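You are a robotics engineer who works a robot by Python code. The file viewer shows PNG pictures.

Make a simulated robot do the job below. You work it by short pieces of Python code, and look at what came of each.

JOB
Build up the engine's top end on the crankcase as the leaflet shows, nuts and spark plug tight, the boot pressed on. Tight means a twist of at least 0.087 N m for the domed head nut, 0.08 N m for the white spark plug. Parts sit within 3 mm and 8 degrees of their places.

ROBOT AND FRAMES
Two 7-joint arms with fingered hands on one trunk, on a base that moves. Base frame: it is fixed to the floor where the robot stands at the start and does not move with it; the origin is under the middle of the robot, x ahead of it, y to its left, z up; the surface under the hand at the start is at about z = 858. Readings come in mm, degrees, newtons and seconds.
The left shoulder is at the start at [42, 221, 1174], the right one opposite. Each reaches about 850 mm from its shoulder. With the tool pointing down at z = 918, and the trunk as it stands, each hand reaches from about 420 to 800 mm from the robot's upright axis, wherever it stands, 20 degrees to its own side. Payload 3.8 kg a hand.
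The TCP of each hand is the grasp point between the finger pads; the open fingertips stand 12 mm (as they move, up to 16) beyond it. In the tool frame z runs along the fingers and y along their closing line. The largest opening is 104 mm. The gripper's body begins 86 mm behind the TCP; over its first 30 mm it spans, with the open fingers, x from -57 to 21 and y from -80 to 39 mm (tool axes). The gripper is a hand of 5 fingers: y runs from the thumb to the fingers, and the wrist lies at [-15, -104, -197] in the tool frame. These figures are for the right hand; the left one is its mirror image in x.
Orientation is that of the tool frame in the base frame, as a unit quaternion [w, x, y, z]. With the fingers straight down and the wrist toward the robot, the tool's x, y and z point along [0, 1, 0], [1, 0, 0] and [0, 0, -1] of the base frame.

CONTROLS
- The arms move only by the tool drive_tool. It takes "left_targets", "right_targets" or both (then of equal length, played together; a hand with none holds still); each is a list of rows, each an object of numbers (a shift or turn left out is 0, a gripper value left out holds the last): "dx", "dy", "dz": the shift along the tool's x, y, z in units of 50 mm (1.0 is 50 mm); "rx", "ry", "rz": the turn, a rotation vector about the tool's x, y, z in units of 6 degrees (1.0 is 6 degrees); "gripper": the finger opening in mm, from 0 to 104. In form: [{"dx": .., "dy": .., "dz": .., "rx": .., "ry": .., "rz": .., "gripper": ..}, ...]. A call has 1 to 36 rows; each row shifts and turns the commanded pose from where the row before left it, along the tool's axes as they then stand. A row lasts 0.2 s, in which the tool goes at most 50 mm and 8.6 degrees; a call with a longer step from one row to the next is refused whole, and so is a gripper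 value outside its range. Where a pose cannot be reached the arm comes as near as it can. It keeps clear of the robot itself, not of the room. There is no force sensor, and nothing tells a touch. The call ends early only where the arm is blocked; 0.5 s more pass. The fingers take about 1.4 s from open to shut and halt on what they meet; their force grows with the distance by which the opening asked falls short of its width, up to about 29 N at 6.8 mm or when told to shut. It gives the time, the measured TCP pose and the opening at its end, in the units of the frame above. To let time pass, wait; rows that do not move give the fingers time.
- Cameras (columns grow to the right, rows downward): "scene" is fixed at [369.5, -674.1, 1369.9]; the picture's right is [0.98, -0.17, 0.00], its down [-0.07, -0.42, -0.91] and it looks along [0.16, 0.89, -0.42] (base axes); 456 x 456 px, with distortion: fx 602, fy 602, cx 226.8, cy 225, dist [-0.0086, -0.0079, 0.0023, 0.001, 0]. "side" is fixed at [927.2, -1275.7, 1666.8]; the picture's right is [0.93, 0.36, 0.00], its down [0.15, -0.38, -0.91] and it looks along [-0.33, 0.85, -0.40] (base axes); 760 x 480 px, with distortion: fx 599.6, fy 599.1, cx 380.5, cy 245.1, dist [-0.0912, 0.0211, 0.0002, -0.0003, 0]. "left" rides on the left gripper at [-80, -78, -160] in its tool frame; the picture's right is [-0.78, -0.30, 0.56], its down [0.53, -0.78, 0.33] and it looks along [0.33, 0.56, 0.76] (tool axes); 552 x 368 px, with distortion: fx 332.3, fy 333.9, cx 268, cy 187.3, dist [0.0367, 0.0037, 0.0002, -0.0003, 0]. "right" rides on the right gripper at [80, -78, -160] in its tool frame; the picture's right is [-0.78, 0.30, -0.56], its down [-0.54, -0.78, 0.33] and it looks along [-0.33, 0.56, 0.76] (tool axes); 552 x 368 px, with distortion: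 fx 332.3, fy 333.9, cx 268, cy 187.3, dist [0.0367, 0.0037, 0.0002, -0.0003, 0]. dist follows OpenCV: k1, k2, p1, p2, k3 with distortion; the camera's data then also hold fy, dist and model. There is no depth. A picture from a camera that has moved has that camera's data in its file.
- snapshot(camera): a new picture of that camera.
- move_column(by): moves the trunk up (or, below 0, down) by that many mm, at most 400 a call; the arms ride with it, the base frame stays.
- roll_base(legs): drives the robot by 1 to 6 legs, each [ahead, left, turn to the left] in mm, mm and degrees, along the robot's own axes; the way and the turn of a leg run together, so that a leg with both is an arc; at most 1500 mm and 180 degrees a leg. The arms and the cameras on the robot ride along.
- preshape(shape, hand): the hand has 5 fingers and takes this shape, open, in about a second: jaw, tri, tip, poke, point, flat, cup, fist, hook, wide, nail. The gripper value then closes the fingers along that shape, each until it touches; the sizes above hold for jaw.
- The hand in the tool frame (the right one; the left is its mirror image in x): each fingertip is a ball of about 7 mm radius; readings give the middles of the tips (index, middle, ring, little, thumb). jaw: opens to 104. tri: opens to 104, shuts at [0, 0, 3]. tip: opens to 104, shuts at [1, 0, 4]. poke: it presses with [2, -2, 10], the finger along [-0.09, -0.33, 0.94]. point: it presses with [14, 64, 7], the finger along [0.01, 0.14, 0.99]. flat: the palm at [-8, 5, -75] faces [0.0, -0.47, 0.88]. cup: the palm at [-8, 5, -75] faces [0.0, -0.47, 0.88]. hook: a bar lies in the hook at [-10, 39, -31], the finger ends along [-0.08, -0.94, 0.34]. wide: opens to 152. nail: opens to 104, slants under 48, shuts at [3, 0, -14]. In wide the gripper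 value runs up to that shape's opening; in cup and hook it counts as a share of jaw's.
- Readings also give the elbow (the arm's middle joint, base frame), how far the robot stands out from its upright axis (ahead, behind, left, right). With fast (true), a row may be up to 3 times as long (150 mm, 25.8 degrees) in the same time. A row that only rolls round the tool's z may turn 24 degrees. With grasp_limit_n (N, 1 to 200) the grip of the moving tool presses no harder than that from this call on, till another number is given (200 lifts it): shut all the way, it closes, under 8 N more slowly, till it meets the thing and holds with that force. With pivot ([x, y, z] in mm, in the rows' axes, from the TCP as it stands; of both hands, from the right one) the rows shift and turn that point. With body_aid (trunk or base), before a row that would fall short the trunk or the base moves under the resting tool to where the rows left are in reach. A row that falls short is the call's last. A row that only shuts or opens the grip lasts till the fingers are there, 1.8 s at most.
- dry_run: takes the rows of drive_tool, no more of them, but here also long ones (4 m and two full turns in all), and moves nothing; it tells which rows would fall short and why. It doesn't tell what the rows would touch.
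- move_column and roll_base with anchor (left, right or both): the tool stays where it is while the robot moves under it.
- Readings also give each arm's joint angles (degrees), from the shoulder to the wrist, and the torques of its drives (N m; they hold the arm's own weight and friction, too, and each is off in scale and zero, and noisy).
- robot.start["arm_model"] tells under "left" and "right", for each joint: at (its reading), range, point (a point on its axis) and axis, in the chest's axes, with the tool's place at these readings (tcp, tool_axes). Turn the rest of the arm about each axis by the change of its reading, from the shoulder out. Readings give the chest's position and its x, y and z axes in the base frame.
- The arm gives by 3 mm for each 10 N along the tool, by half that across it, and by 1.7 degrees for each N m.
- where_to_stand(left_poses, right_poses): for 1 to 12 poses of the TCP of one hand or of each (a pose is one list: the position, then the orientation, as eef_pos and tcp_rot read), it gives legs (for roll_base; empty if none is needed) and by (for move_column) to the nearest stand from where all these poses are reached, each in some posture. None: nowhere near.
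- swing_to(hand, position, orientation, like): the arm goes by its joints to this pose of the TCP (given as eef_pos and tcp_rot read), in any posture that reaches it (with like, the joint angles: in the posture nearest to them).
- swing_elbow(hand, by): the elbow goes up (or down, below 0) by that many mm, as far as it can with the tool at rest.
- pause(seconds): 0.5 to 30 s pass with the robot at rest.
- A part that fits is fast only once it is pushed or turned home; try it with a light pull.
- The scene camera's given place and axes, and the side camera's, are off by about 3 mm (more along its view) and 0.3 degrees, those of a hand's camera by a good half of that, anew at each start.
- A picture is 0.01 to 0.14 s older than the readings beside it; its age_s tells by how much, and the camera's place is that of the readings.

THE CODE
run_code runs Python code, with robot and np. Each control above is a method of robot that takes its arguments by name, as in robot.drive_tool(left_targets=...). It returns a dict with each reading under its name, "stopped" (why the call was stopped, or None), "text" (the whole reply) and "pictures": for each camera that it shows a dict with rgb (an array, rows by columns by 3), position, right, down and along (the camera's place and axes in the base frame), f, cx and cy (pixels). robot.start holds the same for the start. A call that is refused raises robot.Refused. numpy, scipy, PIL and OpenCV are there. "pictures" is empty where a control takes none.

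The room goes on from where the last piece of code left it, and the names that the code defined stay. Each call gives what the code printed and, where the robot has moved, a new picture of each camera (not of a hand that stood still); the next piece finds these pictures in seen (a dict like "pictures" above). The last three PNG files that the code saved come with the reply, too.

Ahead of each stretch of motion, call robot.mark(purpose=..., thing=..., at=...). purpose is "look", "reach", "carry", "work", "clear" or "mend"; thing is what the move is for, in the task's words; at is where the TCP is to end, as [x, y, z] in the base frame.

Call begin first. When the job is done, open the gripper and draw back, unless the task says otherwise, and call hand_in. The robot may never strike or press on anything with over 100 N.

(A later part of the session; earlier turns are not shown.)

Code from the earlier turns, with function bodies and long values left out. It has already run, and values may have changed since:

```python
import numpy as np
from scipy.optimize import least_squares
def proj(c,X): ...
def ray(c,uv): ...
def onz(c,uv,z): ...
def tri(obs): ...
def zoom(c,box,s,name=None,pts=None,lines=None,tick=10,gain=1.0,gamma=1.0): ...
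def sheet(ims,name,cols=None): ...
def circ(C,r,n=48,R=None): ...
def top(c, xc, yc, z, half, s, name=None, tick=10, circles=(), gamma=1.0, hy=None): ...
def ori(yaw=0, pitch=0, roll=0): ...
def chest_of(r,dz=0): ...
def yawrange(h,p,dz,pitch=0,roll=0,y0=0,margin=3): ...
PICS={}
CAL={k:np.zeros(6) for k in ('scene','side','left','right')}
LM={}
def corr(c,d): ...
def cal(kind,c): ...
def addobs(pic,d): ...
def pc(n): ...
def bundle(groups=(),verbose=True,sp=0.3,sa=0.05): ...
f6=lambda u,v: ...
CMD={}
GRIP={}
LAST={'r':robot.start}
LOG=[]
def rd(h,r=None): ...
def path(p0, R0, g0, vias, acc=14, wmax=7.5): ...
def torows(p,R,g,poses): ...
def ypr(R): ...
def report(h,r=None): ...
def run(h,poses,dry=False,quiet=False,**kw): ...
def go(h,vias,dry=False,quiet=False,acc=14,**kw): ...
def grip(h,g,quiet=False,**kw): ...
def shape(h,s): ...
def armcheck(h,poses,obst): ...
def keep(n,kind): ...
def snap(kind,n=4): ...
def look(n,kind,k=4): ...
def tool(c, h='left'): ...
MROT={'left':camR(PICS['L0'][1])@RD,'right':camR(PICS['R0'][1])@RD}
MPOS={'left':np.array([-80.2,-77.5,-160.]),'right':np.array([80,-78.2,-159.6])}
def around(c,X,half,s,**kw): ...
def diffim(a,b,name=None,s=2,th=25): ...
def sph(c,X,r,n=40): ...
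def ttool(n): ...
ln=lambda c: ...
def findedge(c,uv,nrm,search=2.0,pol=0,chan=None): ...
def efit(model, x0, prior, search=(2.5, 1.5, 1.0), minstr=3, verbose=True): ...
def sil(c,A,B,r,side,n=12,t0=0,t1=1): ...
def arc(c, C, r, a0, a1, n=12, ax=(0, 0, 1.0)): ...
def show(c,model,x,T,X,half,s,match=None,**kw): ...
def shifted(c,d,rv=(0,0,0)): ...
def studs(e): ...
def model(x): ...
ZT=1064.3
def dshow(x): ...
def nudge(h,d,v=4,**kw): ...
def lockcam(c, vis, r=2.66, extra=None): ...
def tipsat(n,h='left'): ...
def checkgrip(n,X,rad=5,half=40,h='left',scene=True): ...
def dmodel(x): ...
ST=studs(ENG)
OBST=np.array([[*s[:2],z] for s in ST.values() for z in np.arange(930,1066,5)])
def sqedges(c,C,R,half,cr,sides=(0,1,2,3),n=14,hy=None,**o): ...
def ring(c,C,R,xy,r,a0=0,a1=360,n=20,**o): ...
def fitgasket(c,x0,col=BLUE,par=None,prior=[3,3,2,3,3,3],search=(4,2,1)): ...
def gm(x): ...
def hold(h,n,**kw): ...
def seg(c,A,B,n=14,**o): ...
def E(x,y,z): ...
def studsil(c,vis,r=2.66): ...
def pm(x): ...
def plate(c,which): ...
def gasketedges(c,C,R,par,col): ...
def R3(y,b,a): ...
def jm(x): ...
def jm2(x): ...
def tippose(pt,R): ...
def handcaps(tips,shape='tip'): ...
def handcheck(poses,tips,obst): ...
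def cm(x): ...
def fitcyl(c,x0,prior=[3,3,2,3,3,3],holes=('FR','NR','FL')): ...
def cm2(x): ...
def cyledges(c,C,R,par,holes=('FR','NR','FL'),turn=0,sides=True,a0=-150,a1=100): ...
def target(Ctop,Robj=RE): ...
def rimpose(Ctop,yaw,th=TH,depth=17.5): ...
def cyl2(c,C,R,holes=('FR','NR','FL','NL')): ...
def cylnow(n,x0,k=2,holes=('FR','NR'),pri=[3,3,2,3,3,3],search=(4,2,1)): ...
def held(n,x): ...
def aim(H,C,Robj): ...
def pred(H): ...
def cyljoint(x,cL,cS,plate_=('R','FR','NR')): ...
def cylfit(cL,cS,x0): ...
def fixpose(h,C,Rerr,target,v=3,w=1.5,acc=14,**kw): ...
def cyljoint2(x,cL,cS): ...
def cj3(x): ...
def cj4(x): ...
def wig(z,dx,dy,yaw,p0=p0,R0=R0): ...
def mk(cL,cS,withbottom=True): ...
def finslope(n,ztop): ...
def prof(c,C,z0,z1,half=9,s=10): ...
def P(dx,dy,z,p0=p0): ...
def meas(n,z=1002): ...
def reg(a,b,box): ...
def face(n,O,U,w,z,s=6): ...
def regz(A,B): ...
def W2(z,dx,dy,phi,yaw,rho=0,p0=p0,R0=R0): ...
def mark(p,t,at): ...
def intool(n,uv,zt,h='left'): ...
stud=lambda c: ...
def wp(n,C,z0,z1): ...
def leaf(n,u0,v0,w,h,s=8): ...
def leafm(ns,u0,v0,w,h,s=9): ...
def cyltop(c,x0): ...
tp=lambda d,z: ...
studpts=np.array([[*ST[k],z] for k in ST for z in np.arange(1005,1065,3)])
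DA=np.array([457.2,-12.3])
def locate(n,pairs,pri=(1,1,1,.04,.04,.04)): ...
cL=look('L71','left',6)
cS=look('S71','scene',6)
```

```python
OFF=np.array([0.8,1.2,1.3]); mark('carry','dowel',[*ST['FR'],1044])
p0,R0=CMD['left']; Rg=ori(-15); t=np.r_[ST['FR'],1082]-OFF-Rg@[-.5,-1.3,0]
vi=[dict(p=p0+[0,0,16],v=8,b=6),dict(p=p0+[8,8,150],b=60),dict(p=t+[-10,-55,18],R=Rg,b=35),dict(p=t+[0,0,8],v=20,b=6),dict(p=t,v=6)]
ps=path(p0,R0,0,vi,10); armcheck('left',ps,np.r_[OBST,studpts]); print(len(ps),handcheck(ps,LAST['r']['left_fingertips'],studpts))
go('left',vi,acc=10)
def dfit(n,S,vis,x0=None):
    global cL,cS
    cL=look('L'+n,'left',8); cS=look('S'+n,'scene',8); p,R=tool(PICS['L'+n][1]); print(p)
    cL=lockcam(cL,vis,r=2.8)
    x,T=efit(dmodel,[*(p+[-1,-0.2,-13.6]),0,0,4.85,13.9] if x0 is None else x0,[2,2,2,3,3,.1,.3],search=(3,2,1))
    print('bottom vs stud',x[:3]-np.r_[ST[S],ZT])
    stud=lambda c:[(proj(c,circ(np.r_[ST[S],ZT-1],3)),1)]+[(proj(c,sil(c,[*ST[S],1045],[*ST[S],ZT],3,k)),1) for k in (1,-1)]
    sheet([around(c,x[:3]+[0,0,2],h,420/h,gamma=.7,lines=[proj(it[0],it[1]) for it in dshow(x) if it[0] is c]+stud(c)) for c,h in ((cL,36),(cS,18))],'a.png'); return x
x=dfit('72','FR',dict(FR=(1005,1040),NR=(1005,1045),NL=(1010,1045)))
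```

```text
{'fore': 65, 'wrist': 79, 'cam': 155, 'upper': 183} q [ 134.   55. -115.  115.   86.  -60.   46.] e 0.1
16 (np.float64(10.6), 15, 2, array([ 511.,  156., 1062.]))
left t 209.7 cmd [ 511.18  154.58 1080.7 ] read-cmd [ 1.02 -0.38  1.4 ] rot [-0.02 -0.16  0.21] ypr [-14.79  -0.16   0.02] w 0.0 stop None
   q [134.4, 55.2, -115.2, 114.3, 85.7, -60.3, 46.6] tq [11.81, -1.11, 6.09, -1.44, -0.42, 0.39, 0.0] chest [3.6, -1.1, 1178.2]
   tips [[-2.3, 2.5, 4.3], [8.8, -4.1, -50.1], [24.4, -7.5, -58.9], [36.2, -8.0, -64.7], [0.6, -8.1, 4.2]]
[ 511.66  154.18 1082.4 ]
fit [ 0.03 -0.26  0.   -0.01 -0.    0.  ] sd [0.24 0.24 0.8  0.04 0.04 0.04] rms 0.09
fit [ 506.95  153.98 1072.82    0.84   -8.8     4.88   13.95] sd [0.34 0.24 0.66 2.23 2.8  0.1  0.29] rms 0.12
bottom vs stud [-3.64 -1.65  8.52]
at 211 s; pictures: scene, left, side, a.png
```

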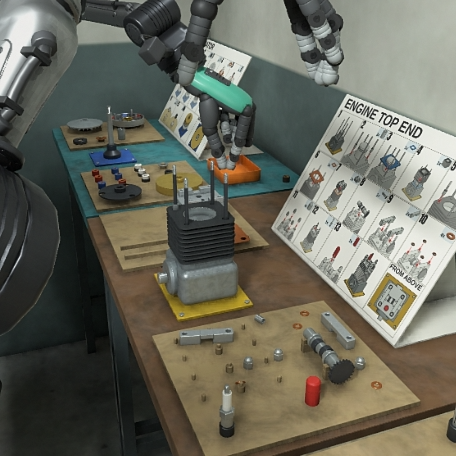

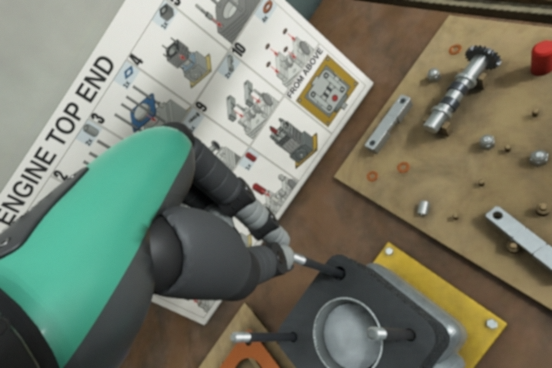

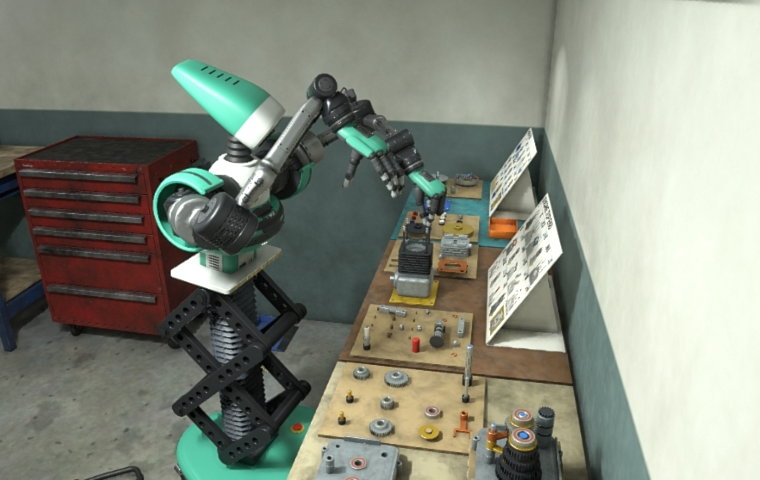

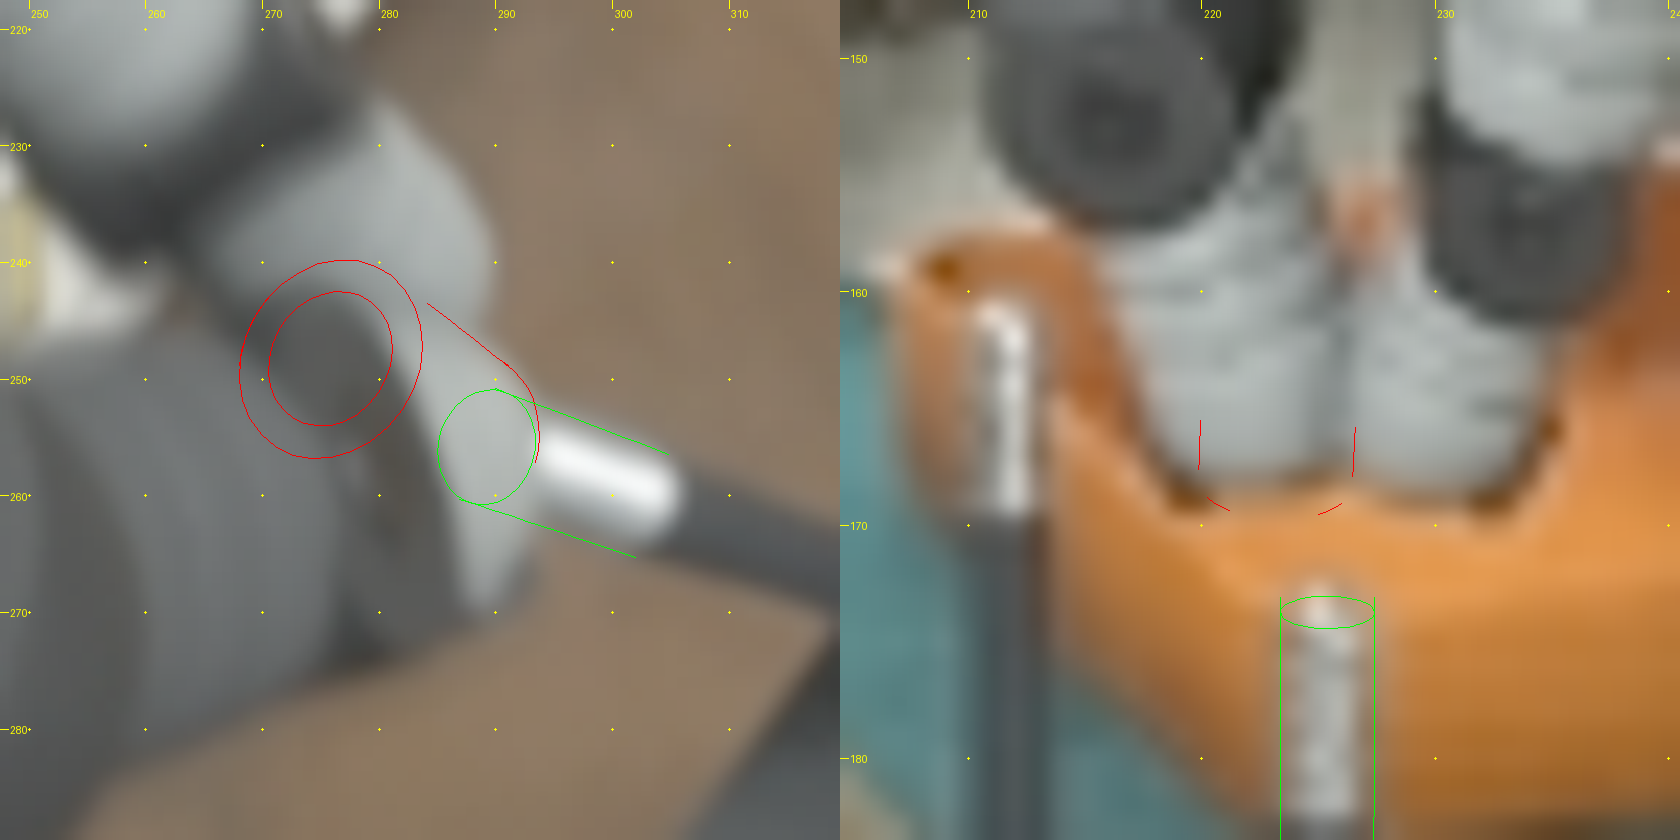

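```python
cR=look('R72','right',8); cD=look('D72','side',8)
print(onz(cL,(423,208),862.8))
X=onz(cL,(423,208),862.8)
sheet([top(c,X[0],X[1],862.8,30,10,gamma=.8) for c in (cL,cS,cR)],'a.png')
sheet([around(c,X,20,15,gamma=.8) for c in (cL,cS,cR)],'b.png')
```

```text
[546.38  64.93 862.8 ]
at 211 s; pictures: a.png, b.png
```

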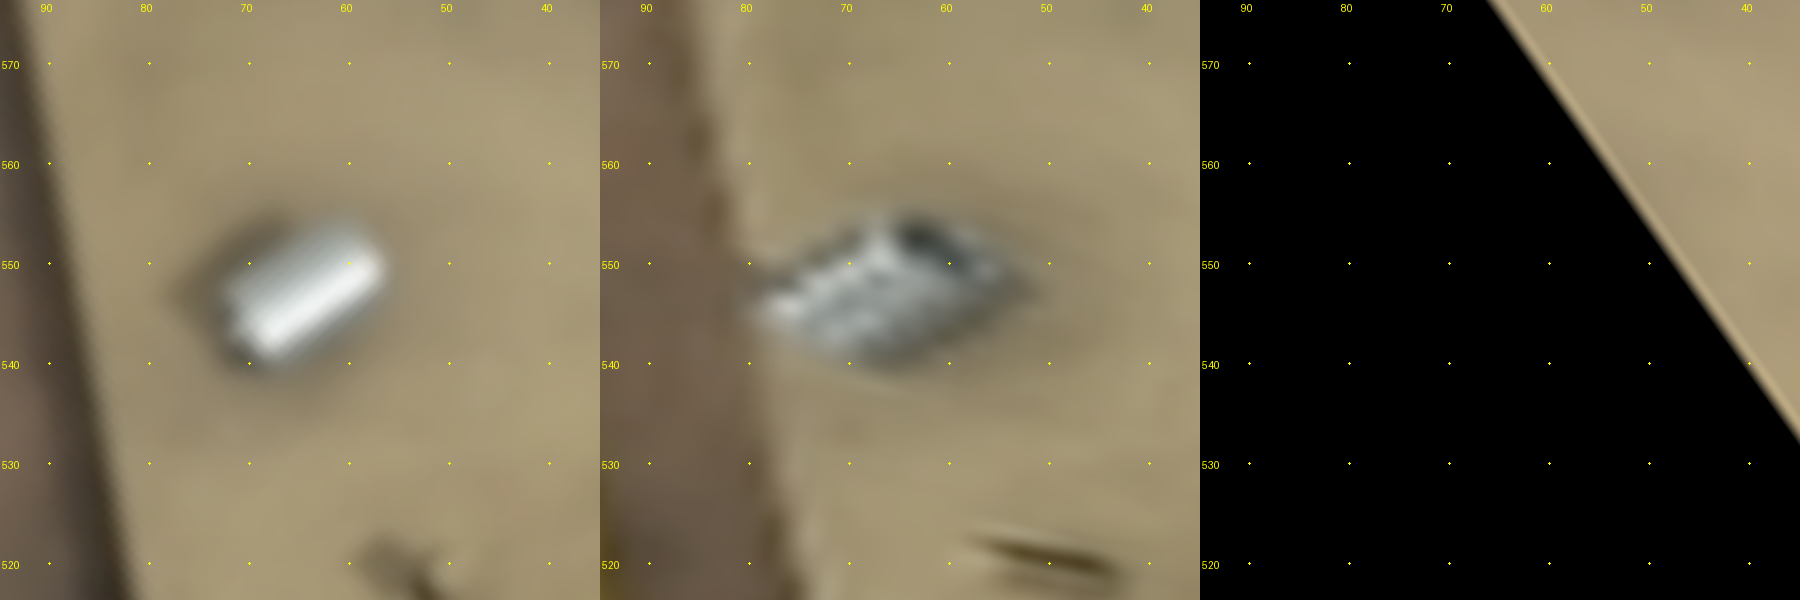

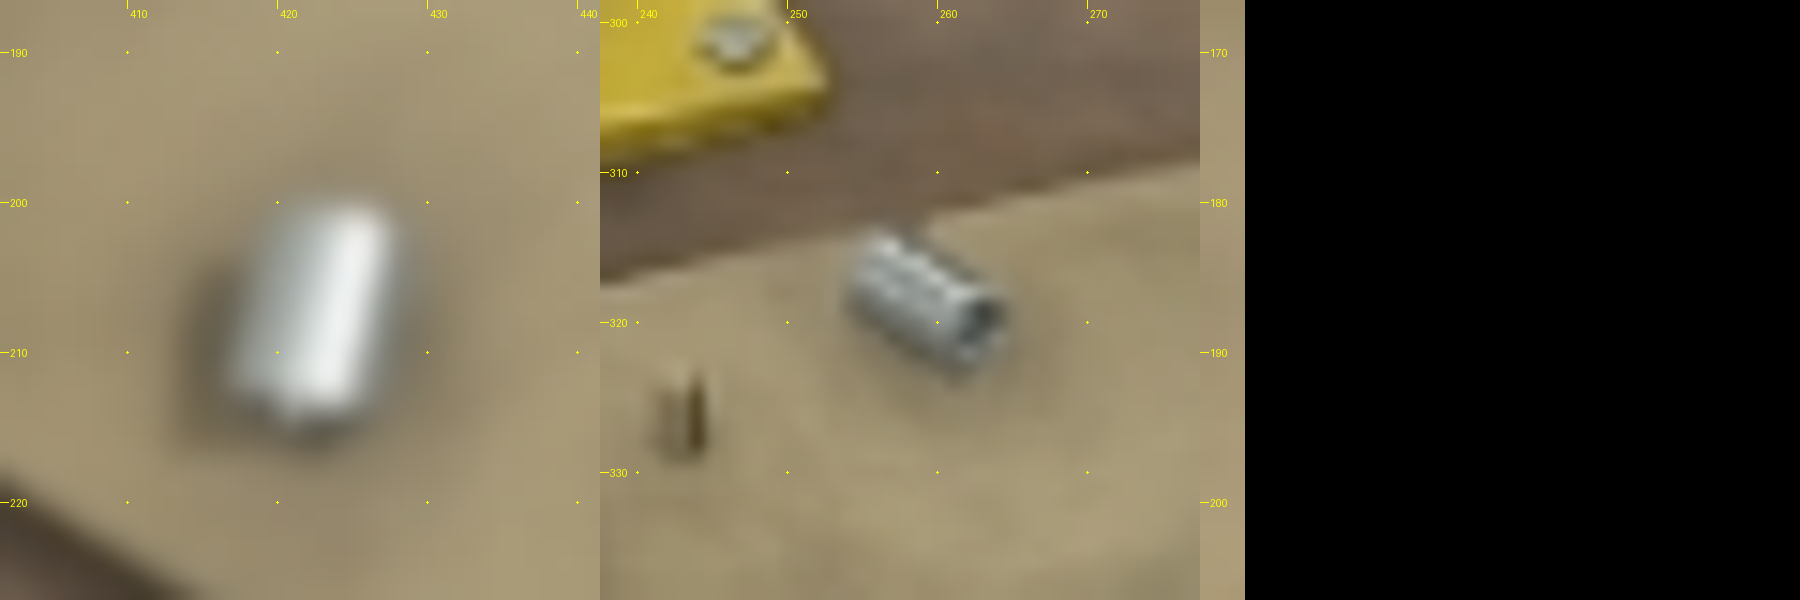

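```python
print(MROT.keys(),MPOS,CAL)
DL=np.array([546.6,64.6]); 
Rpick=ori(35); 
def hor(az): 
    z=np.array([np.cos(np.radians(az)),np.sin(np.radians(az)),0]); x=np.array([0,0,1.]); return np.c_[x,np.cross(z,x),z]
for az in (60,70,80,90,100):
    ps=[(np.r_[DL,900],Rpick,20),(np.r_[DL,860],Rpick,20),(np.r_[DL-[0,20],1000],Rpick,20),(np.r_[ST['FR'],1085],hor(az),20),(np.r_[ST['FR'],1004],hor(az),20)]
    r=robot.dry_run(right_targets=torows(*CMD['right'],20,ps)); print(az,r['text'][:300])
sheet([top(pc(n),538,354.3,867.8,65,5,gamma=.8) for n in ('L59','L31','L40')],'a.png')
```

```text
dict_keys(['left', 'right']) {'left': array([ -80.1,  -78.2, -159.9]), 'right': array([  80. ,  -78.2, -159.6])} {'scene': array([-0.18, -0.49, -1.32, -0.14,  0.14,  0.23]), 'side': array([ 2.47, -0.  ,  0.88, -0.04, -0.16, -0.02]), 'left': array([ 0.4 ,  1.54, -0.14, -0.1 , -0.05, -0.11]), 'right': array([ 0.73, -0.29, -0.8 , -0.01,  0.01, -0.06])}
60 right hand would fall short: row 4, 5 (row 4: joint 5 at its end (1 is at the shoulder); short by 52.0 mm and 39.0 degrees; another posture of the arm reaches the last pose; with body_aid the robot looks for a place from which the rows are in reach)
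right fingertips at the last pose, as now bent (ba
70 right hand would fall short: row 4, 5 (row 4: joint 5 at its end (1 is at the shoulder); short by 32.0 mm and 23.0 degrees; another posture of the arm reaches the last pose; with body_aid the robot looks for a place from which the rows are in reach)
right fingertips at the last pose, as now bent (ba
80 every row is in reach
right fingertips at the last pose, as now bent (base frame): [[567.0, 149.0, 1010.0], [568.0, 150.0, 993.0], [567.0, 146.0, 976.0], [562.0, 128.0, 961.0], [452.0, 169.0, 1004.0]]
90 every row is in reach
right fingertips at the last pose, as now bent (base frame): [[567.0, 159.0, 1010.0], [568.0, 160.0, 993.0], [568.0, 156.0, 976.0], [566.0, 137.0, 961.0], [450.0, 158.0, 1004.0]]
100 every row is in reach
right fingertips at the last pose, as now bent (base frame): [[566.0, 169.0, 1010.0], [567.0, 171.0, 993.0], [567.0, 167.0, 976.0], [569.0, 148.0, 961.0], [451.0, 148.0, 1004.0]]
at 211 s; pictures: scene, side, a.png
```

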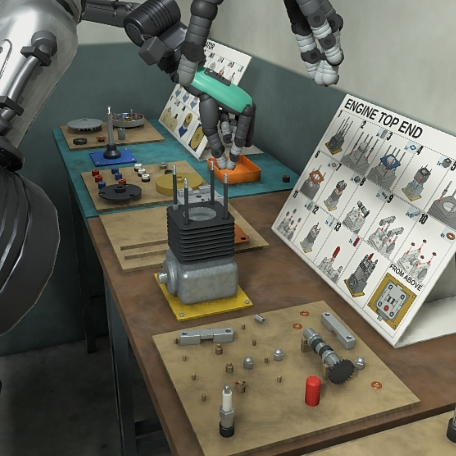

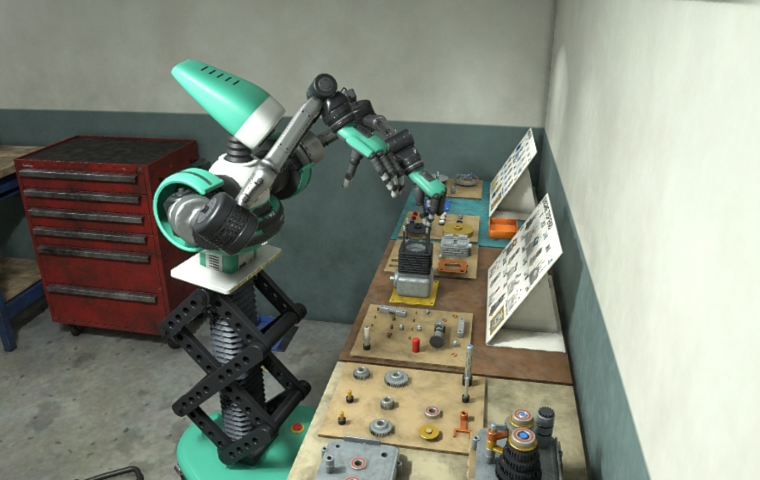

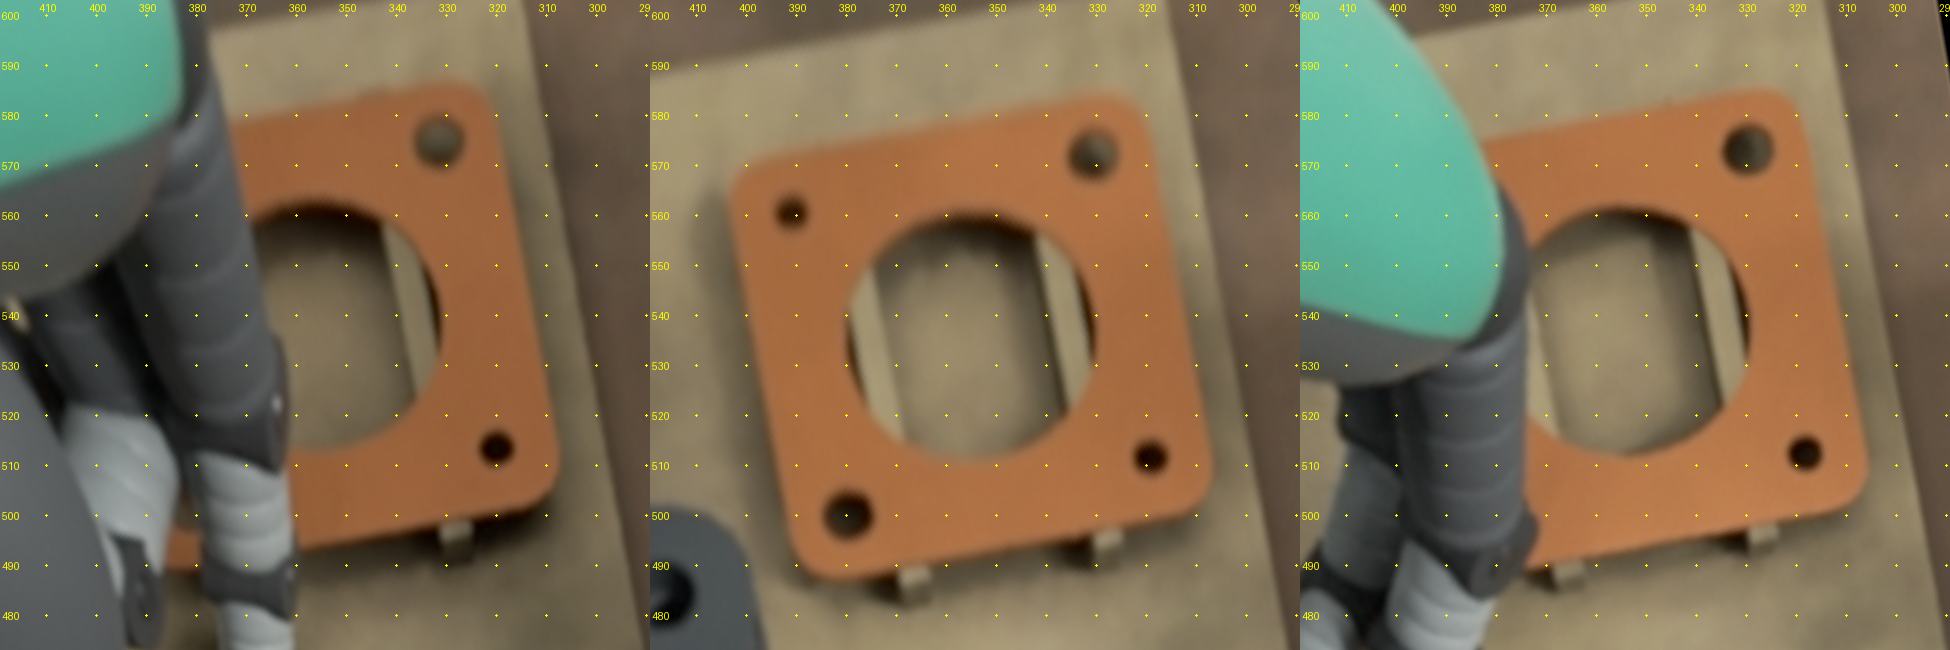

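```python
def go2(vl,vr,acc=14,delay=(0,0),dry=False,**kw):
    P={h:[(CMD[h][0],CMD[h][1],GRIP[h])]*d+path(*CMD[h],GRIP[h],v,acc) for h,v,d in (('left',vl,delay[0]),('right',vr,delay[1]))}
    N=max(len(v) for v in P.values())
    for h in P: P[h]=P[h]+[P[h][-1]]*(N-len(P[h]))
    rows={h+'_targets':torows(*CMD[h],GRIP[h],P[h]) for h in P}
    if dry:
        print(N,robot.dry_run(**rows)['text'][:500]); return P
    r=robot.drive_tool(**rows,**kw); LAST['r']=r
    for h in P:
        CMD[h]=(P[h][-1][0].copy(),P[h][-1][1].copy()); GRIP[h]=P[h][-1][2]; LOG.append((h,CMD[h],GRIP[h],{a:b for a,b in r.items() if a!='pictures'})); report(h)
    if r['stopped'] or 'short' in r['text']: print('!!',r['text'][:700])
    return r
GO=np.array([537.2,354.7,867.8])
pl=CMD['left'][0]
vl=[dict(p=pl+[0,0,14],v=20,b=8),dict(p=[530,270,1095],R=ori(0),g=104,b=45),dict(p=[537,354,1000],R=ori(10.8,-1),b=30),dict(p=[537,354,930])]
vr=[dict(p=[530,20,1050],R=ori(25),g=20,b=60),dict(p=np.r_[DL,950],R=Rpick,b=30),dict(p=np.r_[DL,890],v=25)]
P=go2(vl,vr,dry=True,delay=(0,1))
for h in P: armcheck(h,P[h],np.r_[OBST,studpts])
print(handcheck(P['left'],[[-1.4,58,2.6],[9.3,-3.4,-45.5],[24.7,-7,-55.9],[36.2,-7.6,-62.3],[-.5,-58.5,2.3]],studpts))
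print([round(np.linalg.norm(a[0]-b[0])) for a,b in zip(P['left'],P['right'])])
```

```text
16 every row is in reach
left fingertips at the last pose, as now bent (base frame): [[543.0, 355.0, 927.0], [533.0, 364.0, 983.0], [527.0, 379.0, 990.0], [525.0, 390.0, 997.0], [531.0, 355.0, 927.0]]
right fingertips at the last pose, as now bent (base frame): [[589.0, 104.0, 887.0], [600.0, 90.0, 886.0], [610.0, 76.0, 890.0], [617.0, 63.0, 909.0], [497.0, 32.0, 888.0]]
{'fore': 113, 'wrist': 101, 'cam': 26, 'upper': 319} q [ 124.   73. -129.  108.   64.  -52.   56.] e 0.2
{'fore': 110, 'wrist': 96, 'cam': 30, 'upper': 401} q [  75.   20.  -78.   89. -130.   62. -145.] e 0.1
(np.float64(32.3), 0, 14, array([ 450.,  144., 1062.]))
[365, 371, 381, 385, 388, 389, 390, 386, 368, 346, 324, 302, 292, 290, 291, 292]
at 211 s; pictures: scene, side
```

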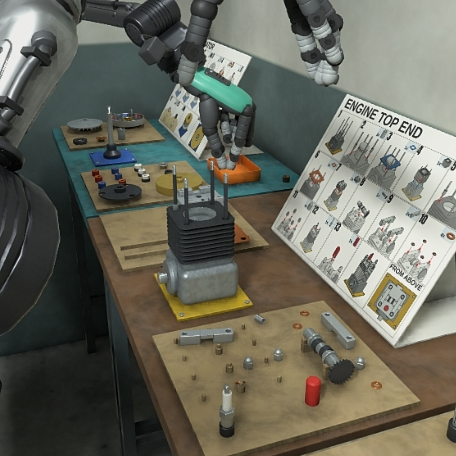

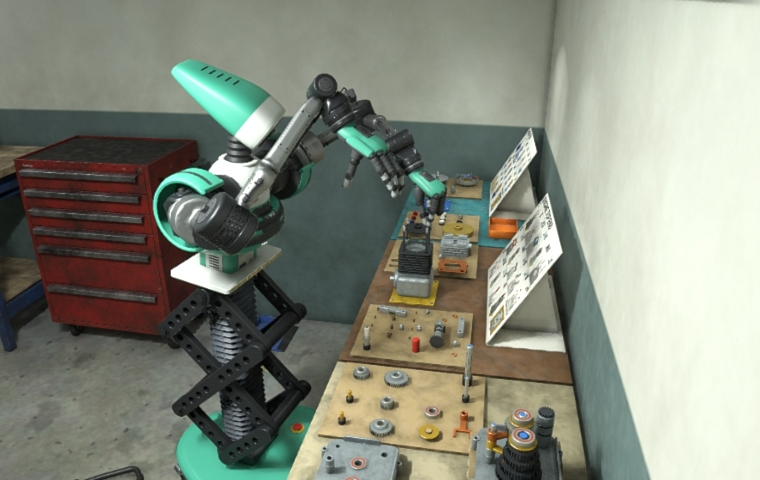

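```python
mark('mend','dowel',np.r_[DL,890])
shape('right','nail')
go2(vl,vr,delay=(0,1))
cR=look('R73','right',6); cS=look('S73','scene',6); cL=look('L73','left',6); cD=look('D73','side',6)
p,R=tool(PICS['R73'][1],'right'); print(p); tw=tipsat('R73','right')
X=np.r_[DL,875]
sheet([around(c,X,h,400/h,gamma=.7,lines=[proj(c,sph(c,t,7)) for t in tw[[0,4]]]) for c,h in ((cR,60),(cS,35))],'a.png')
```

```text
right t 211.4 cmd [ 481.  -161.1 1271.8] read-cmd [-0.3  0.8  0.3] rot [0.   0.16 0.  ] ypr [0.   0.16 0.  ] w 97.7 stop None
   q [109.3, 40.2, -53.2, 99.2, -106.0, 112.3, -130.1] tq [11.75, -2.38, 4.16, -2.01, -0.48, -0.49, -0.14] chest [3.6, -1.0, 1178.2]
   tips [[-0.2, 57.7, 1.1], [-9.1, -4.5, -44.8], [-25.6, -7.1, -52.5], [-35.4, -8.5, -55.2], [-0.5, -58.7, 1.0]]
left t 215.4 cmd [537. 354. 930.] read-cmd [-2.8  2.1  0. ] rot [ 0.27 -0.16  0.07] ypr [10.87  0.79  0.24] w 97.7 stop None
   q [120.0, 74.3, -123.2, 108.5, 62.5, -54.0, 55.7] tq [10.75, -2.09, 6.36, -0.13, -0.4, 0.36, -0.01] chest [5.0, -0.3, 1175.8]
   tips [[-0.6, 57.0, 2.0], [8.8, -4.8, -47.4], [25.0, -6.4, -55.2], [36.1, -7.9, -62.0], [0.3, -58.8, 1.6]]
right t 215.4 cmd [546.6  64.6 890. ] read-cmd [-1.3  0.1 -1. ] rot [-0.1   0.05 -0.03] ypr [34.97  0.1  -0.05] w 19.7 stop None
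   q [80.5, 21.1, -84.1, 89.2, -126.9, 59.4, -141.6] tq [14.37, -2.29, 6.69, 0.85, -0.39, -0.68, -0.12] chest [5.0, -0.3, 1175.8]
   tips [[2.6, 17.6, -13.3], [-9.0, -3.9, -46.5], [-24.8, -6.8, -55.5], [-35.8, -8.5, -61.9], [2.0, -18.2, -16.0]]
[545.07  63.2  890.97]
at 219 s; pictures: scene, right, left, side, a.png
```

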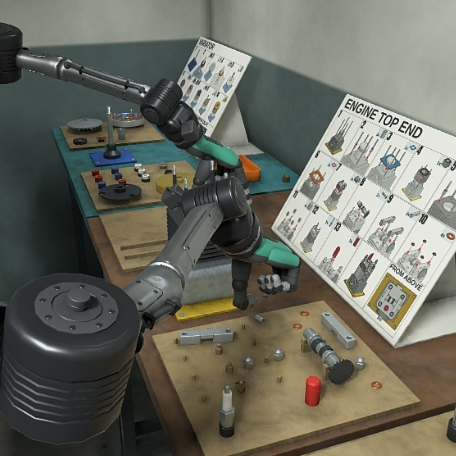

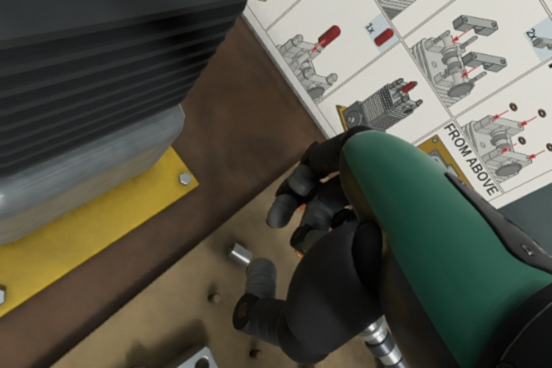

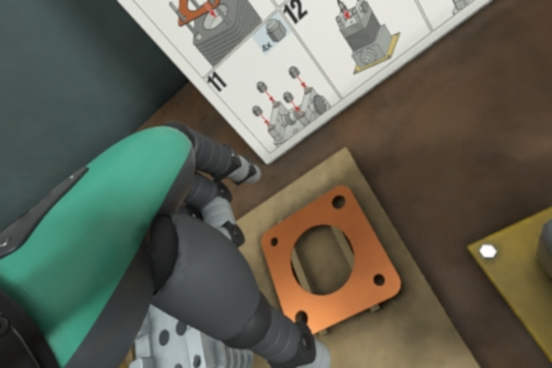

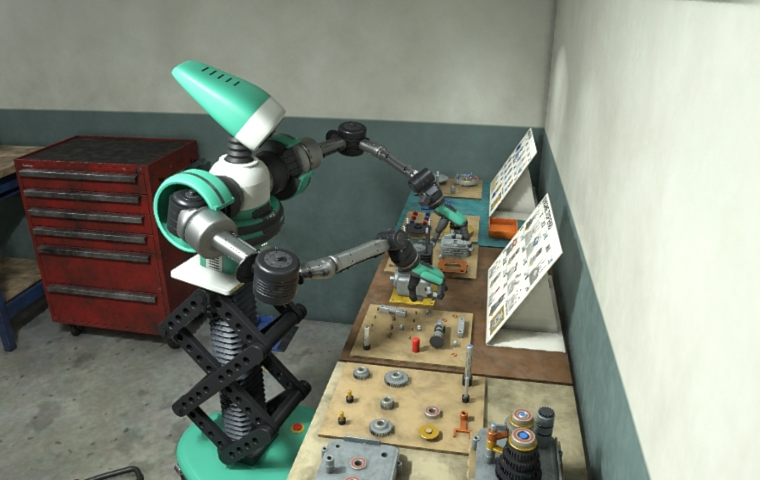

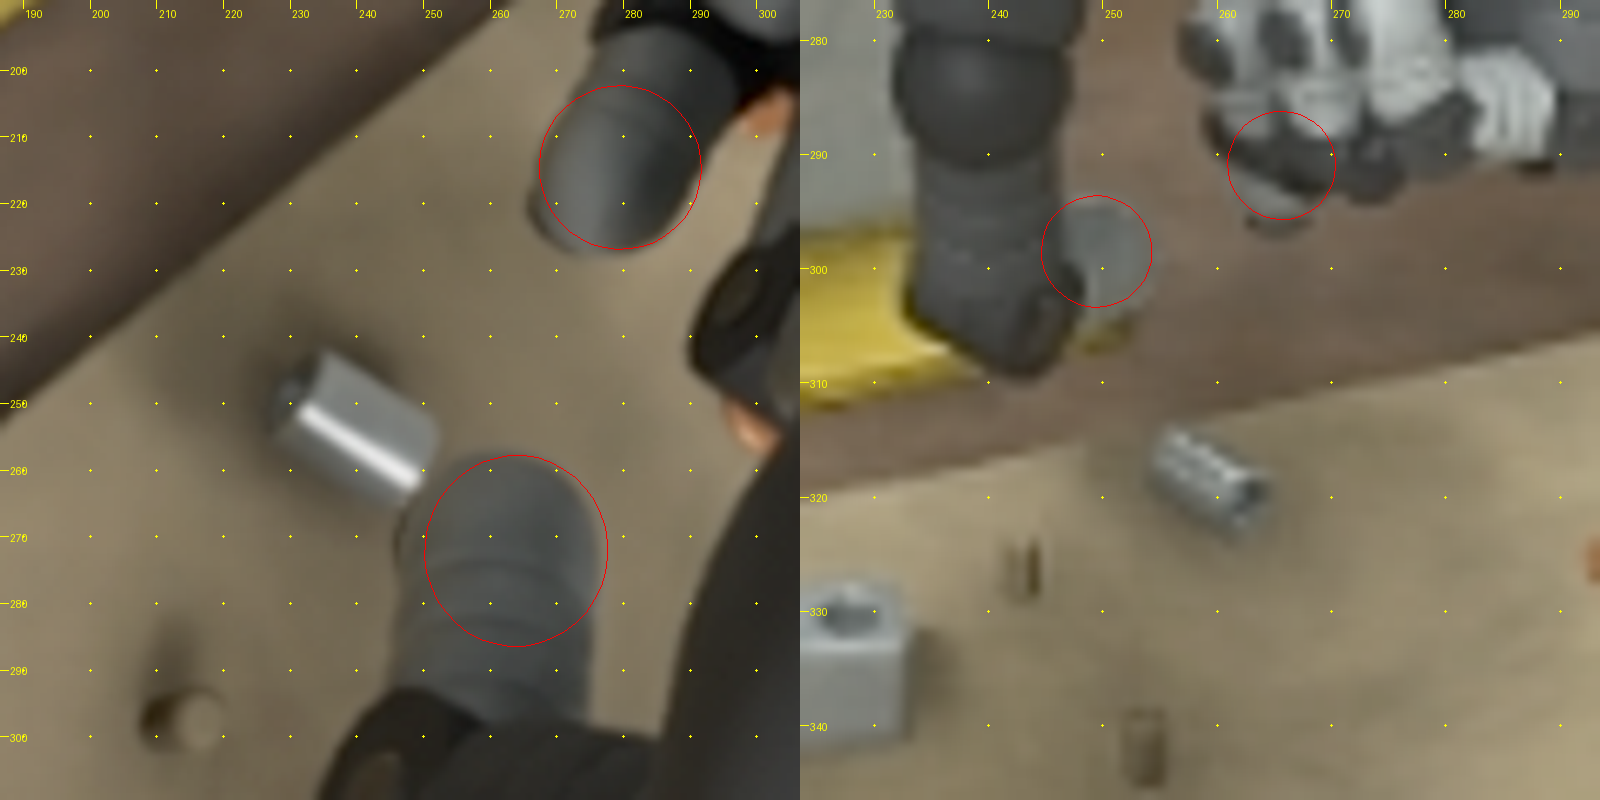

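```python
sheet([zoom(cR,(190,150,370,368),5,gamma=.55),zoom(cS,(220,255,310,335),12,gamma=.55)],'a.png')
sheet([zoom(cD,(405,262,465,322),15,gamma=.55)],'b.png')
```

```text
at 219 s; pictures: b.png
```

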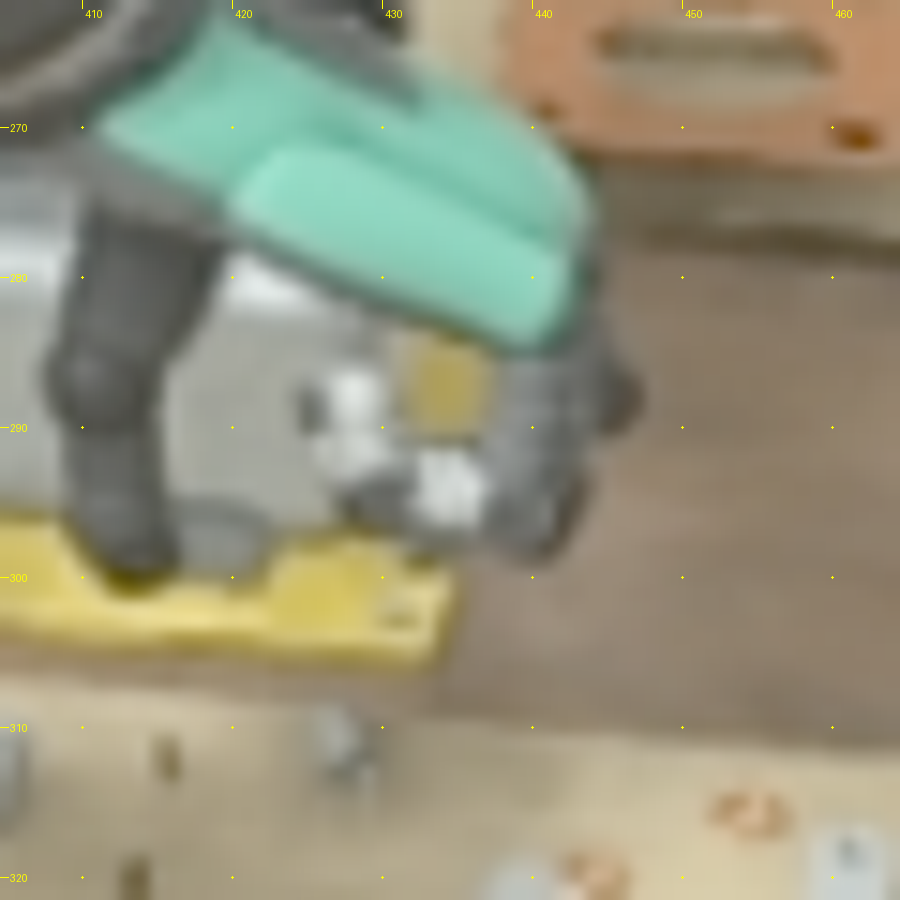

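View /workdir/runs/start0/a.png

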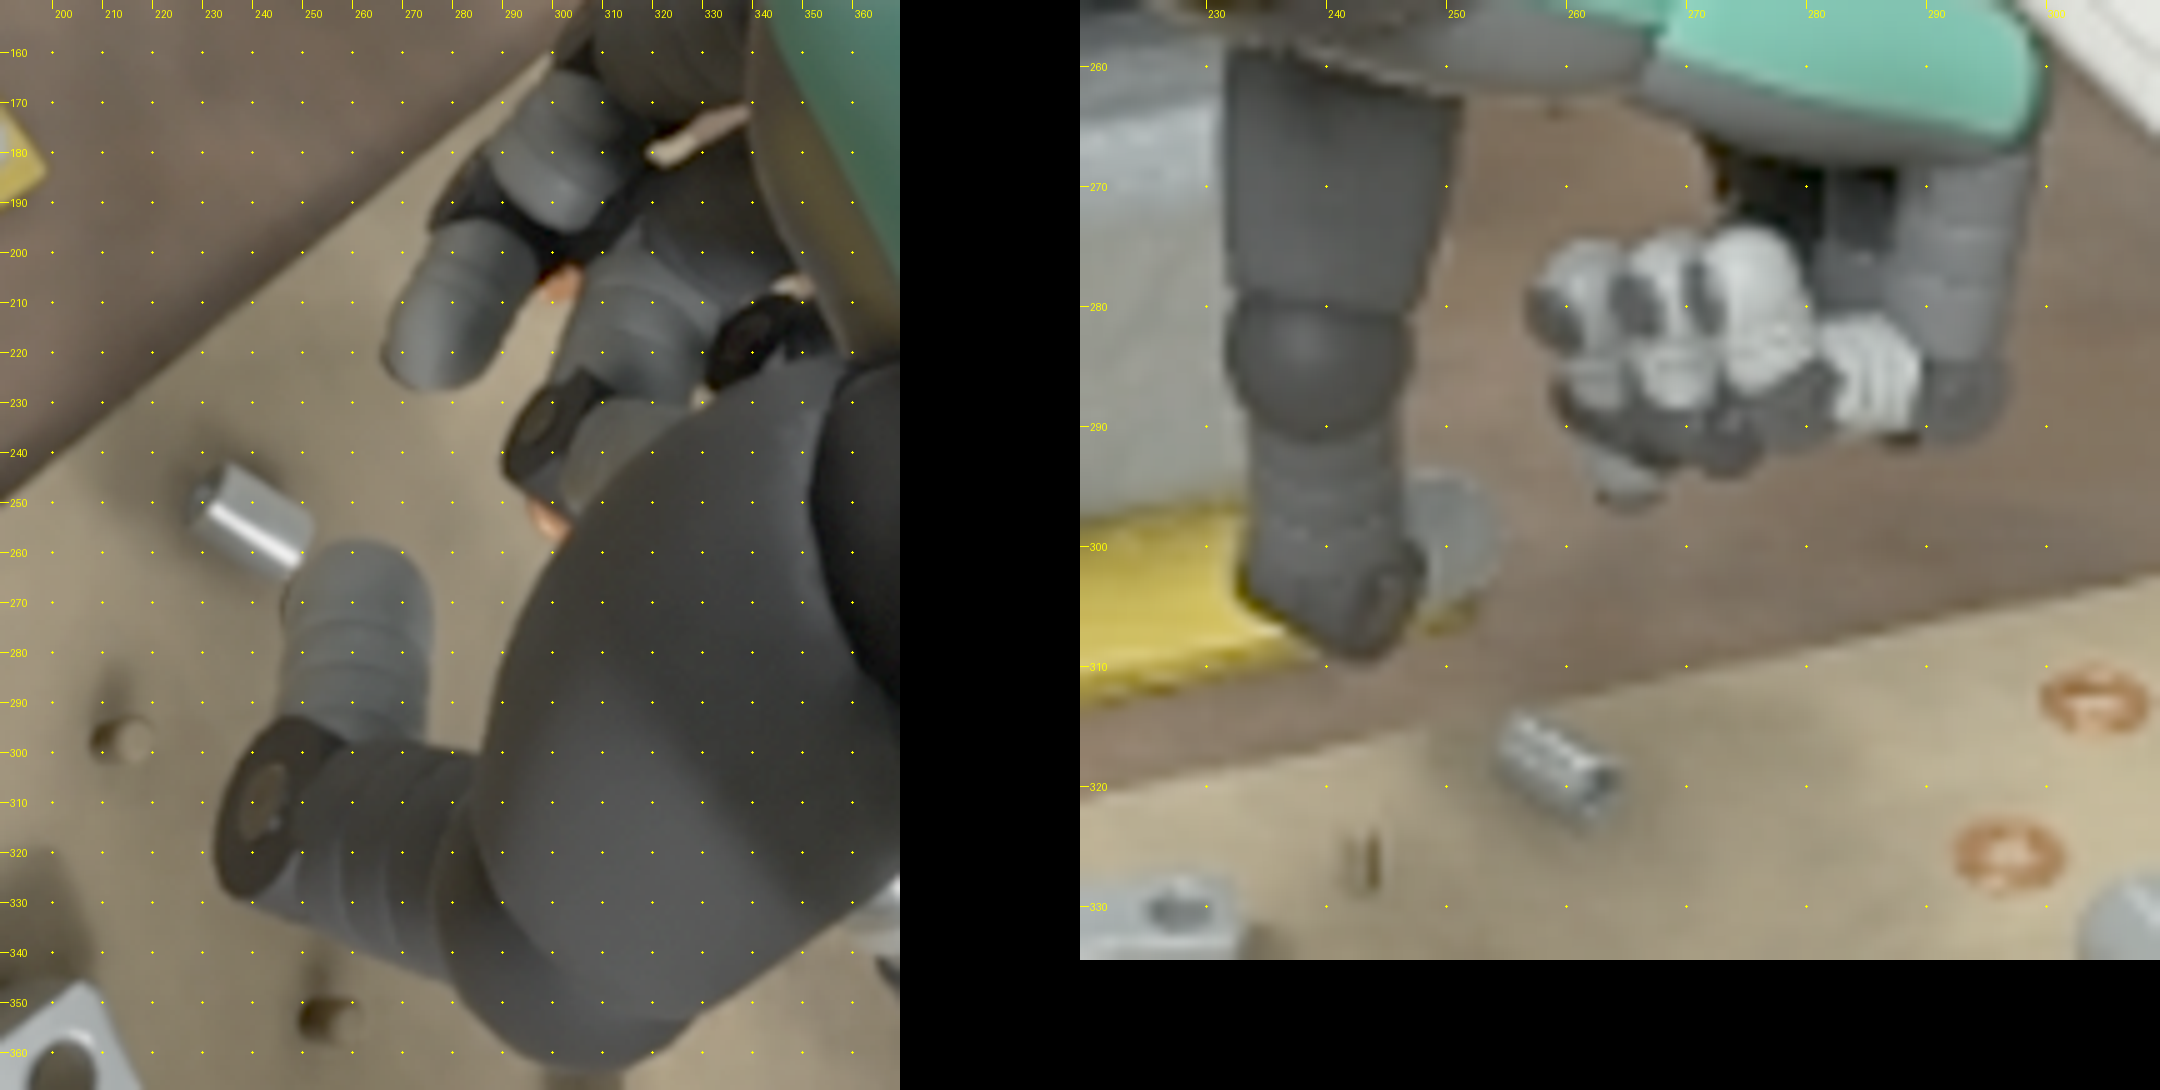

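```python
p,R=tool(PICS['R73'][1],'right')
for nm,a,b in (('peg top',(216.5,298),(243,324.3)),('peg2 top',(258,354),(253.7,339.7)),('dowel',(240,254.5),(259.4,318.4)),('thumb tip',(262,271.5),(249.8,299.5)),('thumb nail',(252,268),(250.3,306)),('index nail',(270,223),(265.2,296)),('knuckle',(254,315),(240.3,301.5))):
    X,e=tri([(cR,a),(cS,b)]); print(nm,X,'tool',R.T@(X-p),e)
for nm,uv,xt in (('pin',(242,310),11),('thumb low edge',(233,320),9),('index DIP',(283,190),9)):
    o=R.T@(cR['position']-p); d=R.T@ray(cR,uv); print(nm,o+d*(xt-o[0])/d[0])
o=R.T@(cS['position']-p); d=R.T@ray(cS,(244.5,304)); print('pin far',o+d*(-7-o[0])/d[0])
def ldowel(x,cs):
    a=np.array([np.cos(np.radians(x[3])),np.sin(np.radians(x[3])),0]); A=x[:3]-a*6.95; B=x[:3]+a*6.95
    return [(c,sil(c,A,B,4.8,s,8,.1,.9)) for c in cs for s in (1,-1)]+[(c,arc(c,Q,4.8,-70,70,10,a)) for c in cs for Q in (A,B)]
m=lambda x:ldowel(x,[cR,cS]); x,T=efit(m,[546.6,64.6,862.8,125],[2,2,.5,5],search=(3,2,1))
sheet([show(c,m,x,T,x[:3],h,350/h,gamma=.7) for c,h in ((cR,25),(cS,14))],'a.png'); print(R.T@(x[:3]-p))
```

```text
peg top [518.53  49.88 866.31] tool [  4.32 -29.37  24.68] [ 0.15 -0.09 -0.41  0.21]
peg2 top [525.8    9.46 866.71] tool [-32.98 -46.56  24.35] [ 0.19 -0.12 -0.5   0.27]
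dowel [546.57  63.72 864.48] tool [-0.39  1.55 26.49] [ 0.09 -0.06 -0.21  0.15]
thumb tip [529.46  54.81 904.89] tool [  2.03 -17.62 -13.91] [ 0.04 -0.03 -0.12  0.08]
thumb nail [532.14  57.15 893.04] tool [  2.44 -14.06  -2.06] [-0.26  0.18  0.71 -0.49]
index nail [555.96  73.5  895.7 ] tool [ 2.2  14.83 -4.75] [ 0.32 -0.25 -0.76  0.69]
knuckle [511.36  41.73 910.49] tool [  1.67 -39.95 -19.49] [ 0.35 -0.23 -1.14  0.68]
pin [ 11.   -41.91 -24.38]
thumb low edge [  9.   -45.15 -15.1 ]
index DIP [  9.    28.51 -19.92]
pin far [ -7.   -38.02 -19.51]
fit [547.4   64.39 862.62 123.2 ] sd [0.13 0.06 0.2  0.74] rms 0.22
[-0.32  2.62 28.34]
at 219 s; pictures: a.png
```

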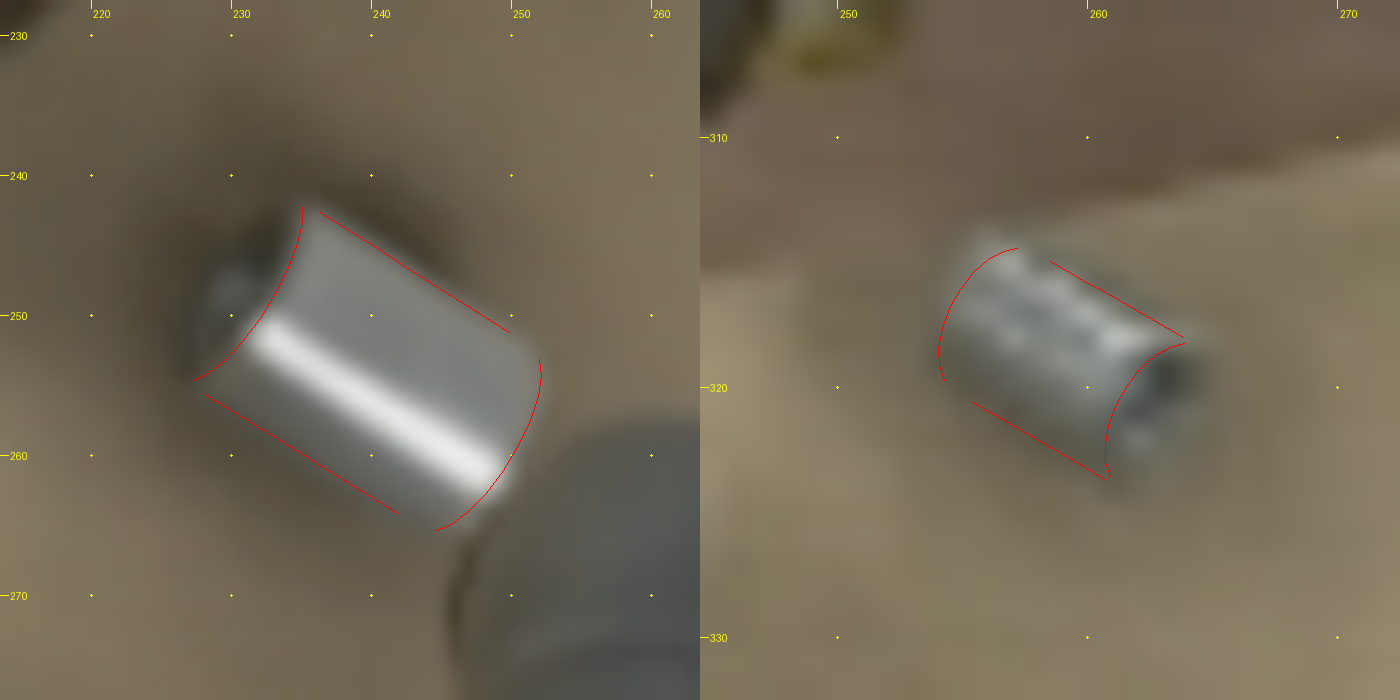

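```python
OFFR=np.array([-1.5,-1.4,0.7]); DL=np.array([547.2,64.3]); Rg=ori(45); NM=np.array([2.5,-0.3,0])
g=np.r_[DL,857]-Rg@NM-OFFR
go('right',[dict(p=g+[0,0,17],R=Rg,v=10,b=3),dict(p=g,v=6)])
cR=look('R74','right',6); cS=look('S74','scene',6)
p,R=tool(PICS['R74'][1],'right'); print(p); tw=tipsat('R74','right')
m=lambda x:ldowel(x,[cR]); x,T=efit(m,[547.2,64.3,862.8,124],[2,2,.1,3],search=(3,2,1)); print(R.T@(x[:3]-p))
X=np.r_[DL,865]
sheet([around(c,X,h,400/h,gamma=.6,lines=[proj(c,sph(c,t,7)) for t in tw[[0,4]]]+[(proj(c,circ([518.5,49.9,866.3],2.5)),1)]) for c,h in ((cR,70),(cS,30))],'a.png')
```

```text
right t 222.9 cmd [550.68  64.14 856.3 ] read-cmd [-2.88  0.56  0.1 ] rot [-0.06  0.15  0.08] ypr [45.08  0.15  0.06] w 19.7 stop None
   q [78.1, 21.1, -85.4, 84.5, -120.8, 51.4, -156.6] tq [14.5, -1.89, 6.57, 1.48, -0.16, -0.7, -0.04] chest [5.0, -0.2, 1175.8]
   tips [[2.6, 17.6, -13.3], [-9.0, -3.9, -46.5], [-24.8, -6.8, -55.5], [-35.8, -8.5, -61.9], [2.0, -18.2, -16.0]]
[548.53  65.15 856.06]
fit [546.86  66.15 862.86 123.94] sd [0.14 0.09 0.12 1.18] rms 0.37
[ 1.89 -0.45 -6.8 ]
at 225 s; pictures: scene, right, side, a.png
```

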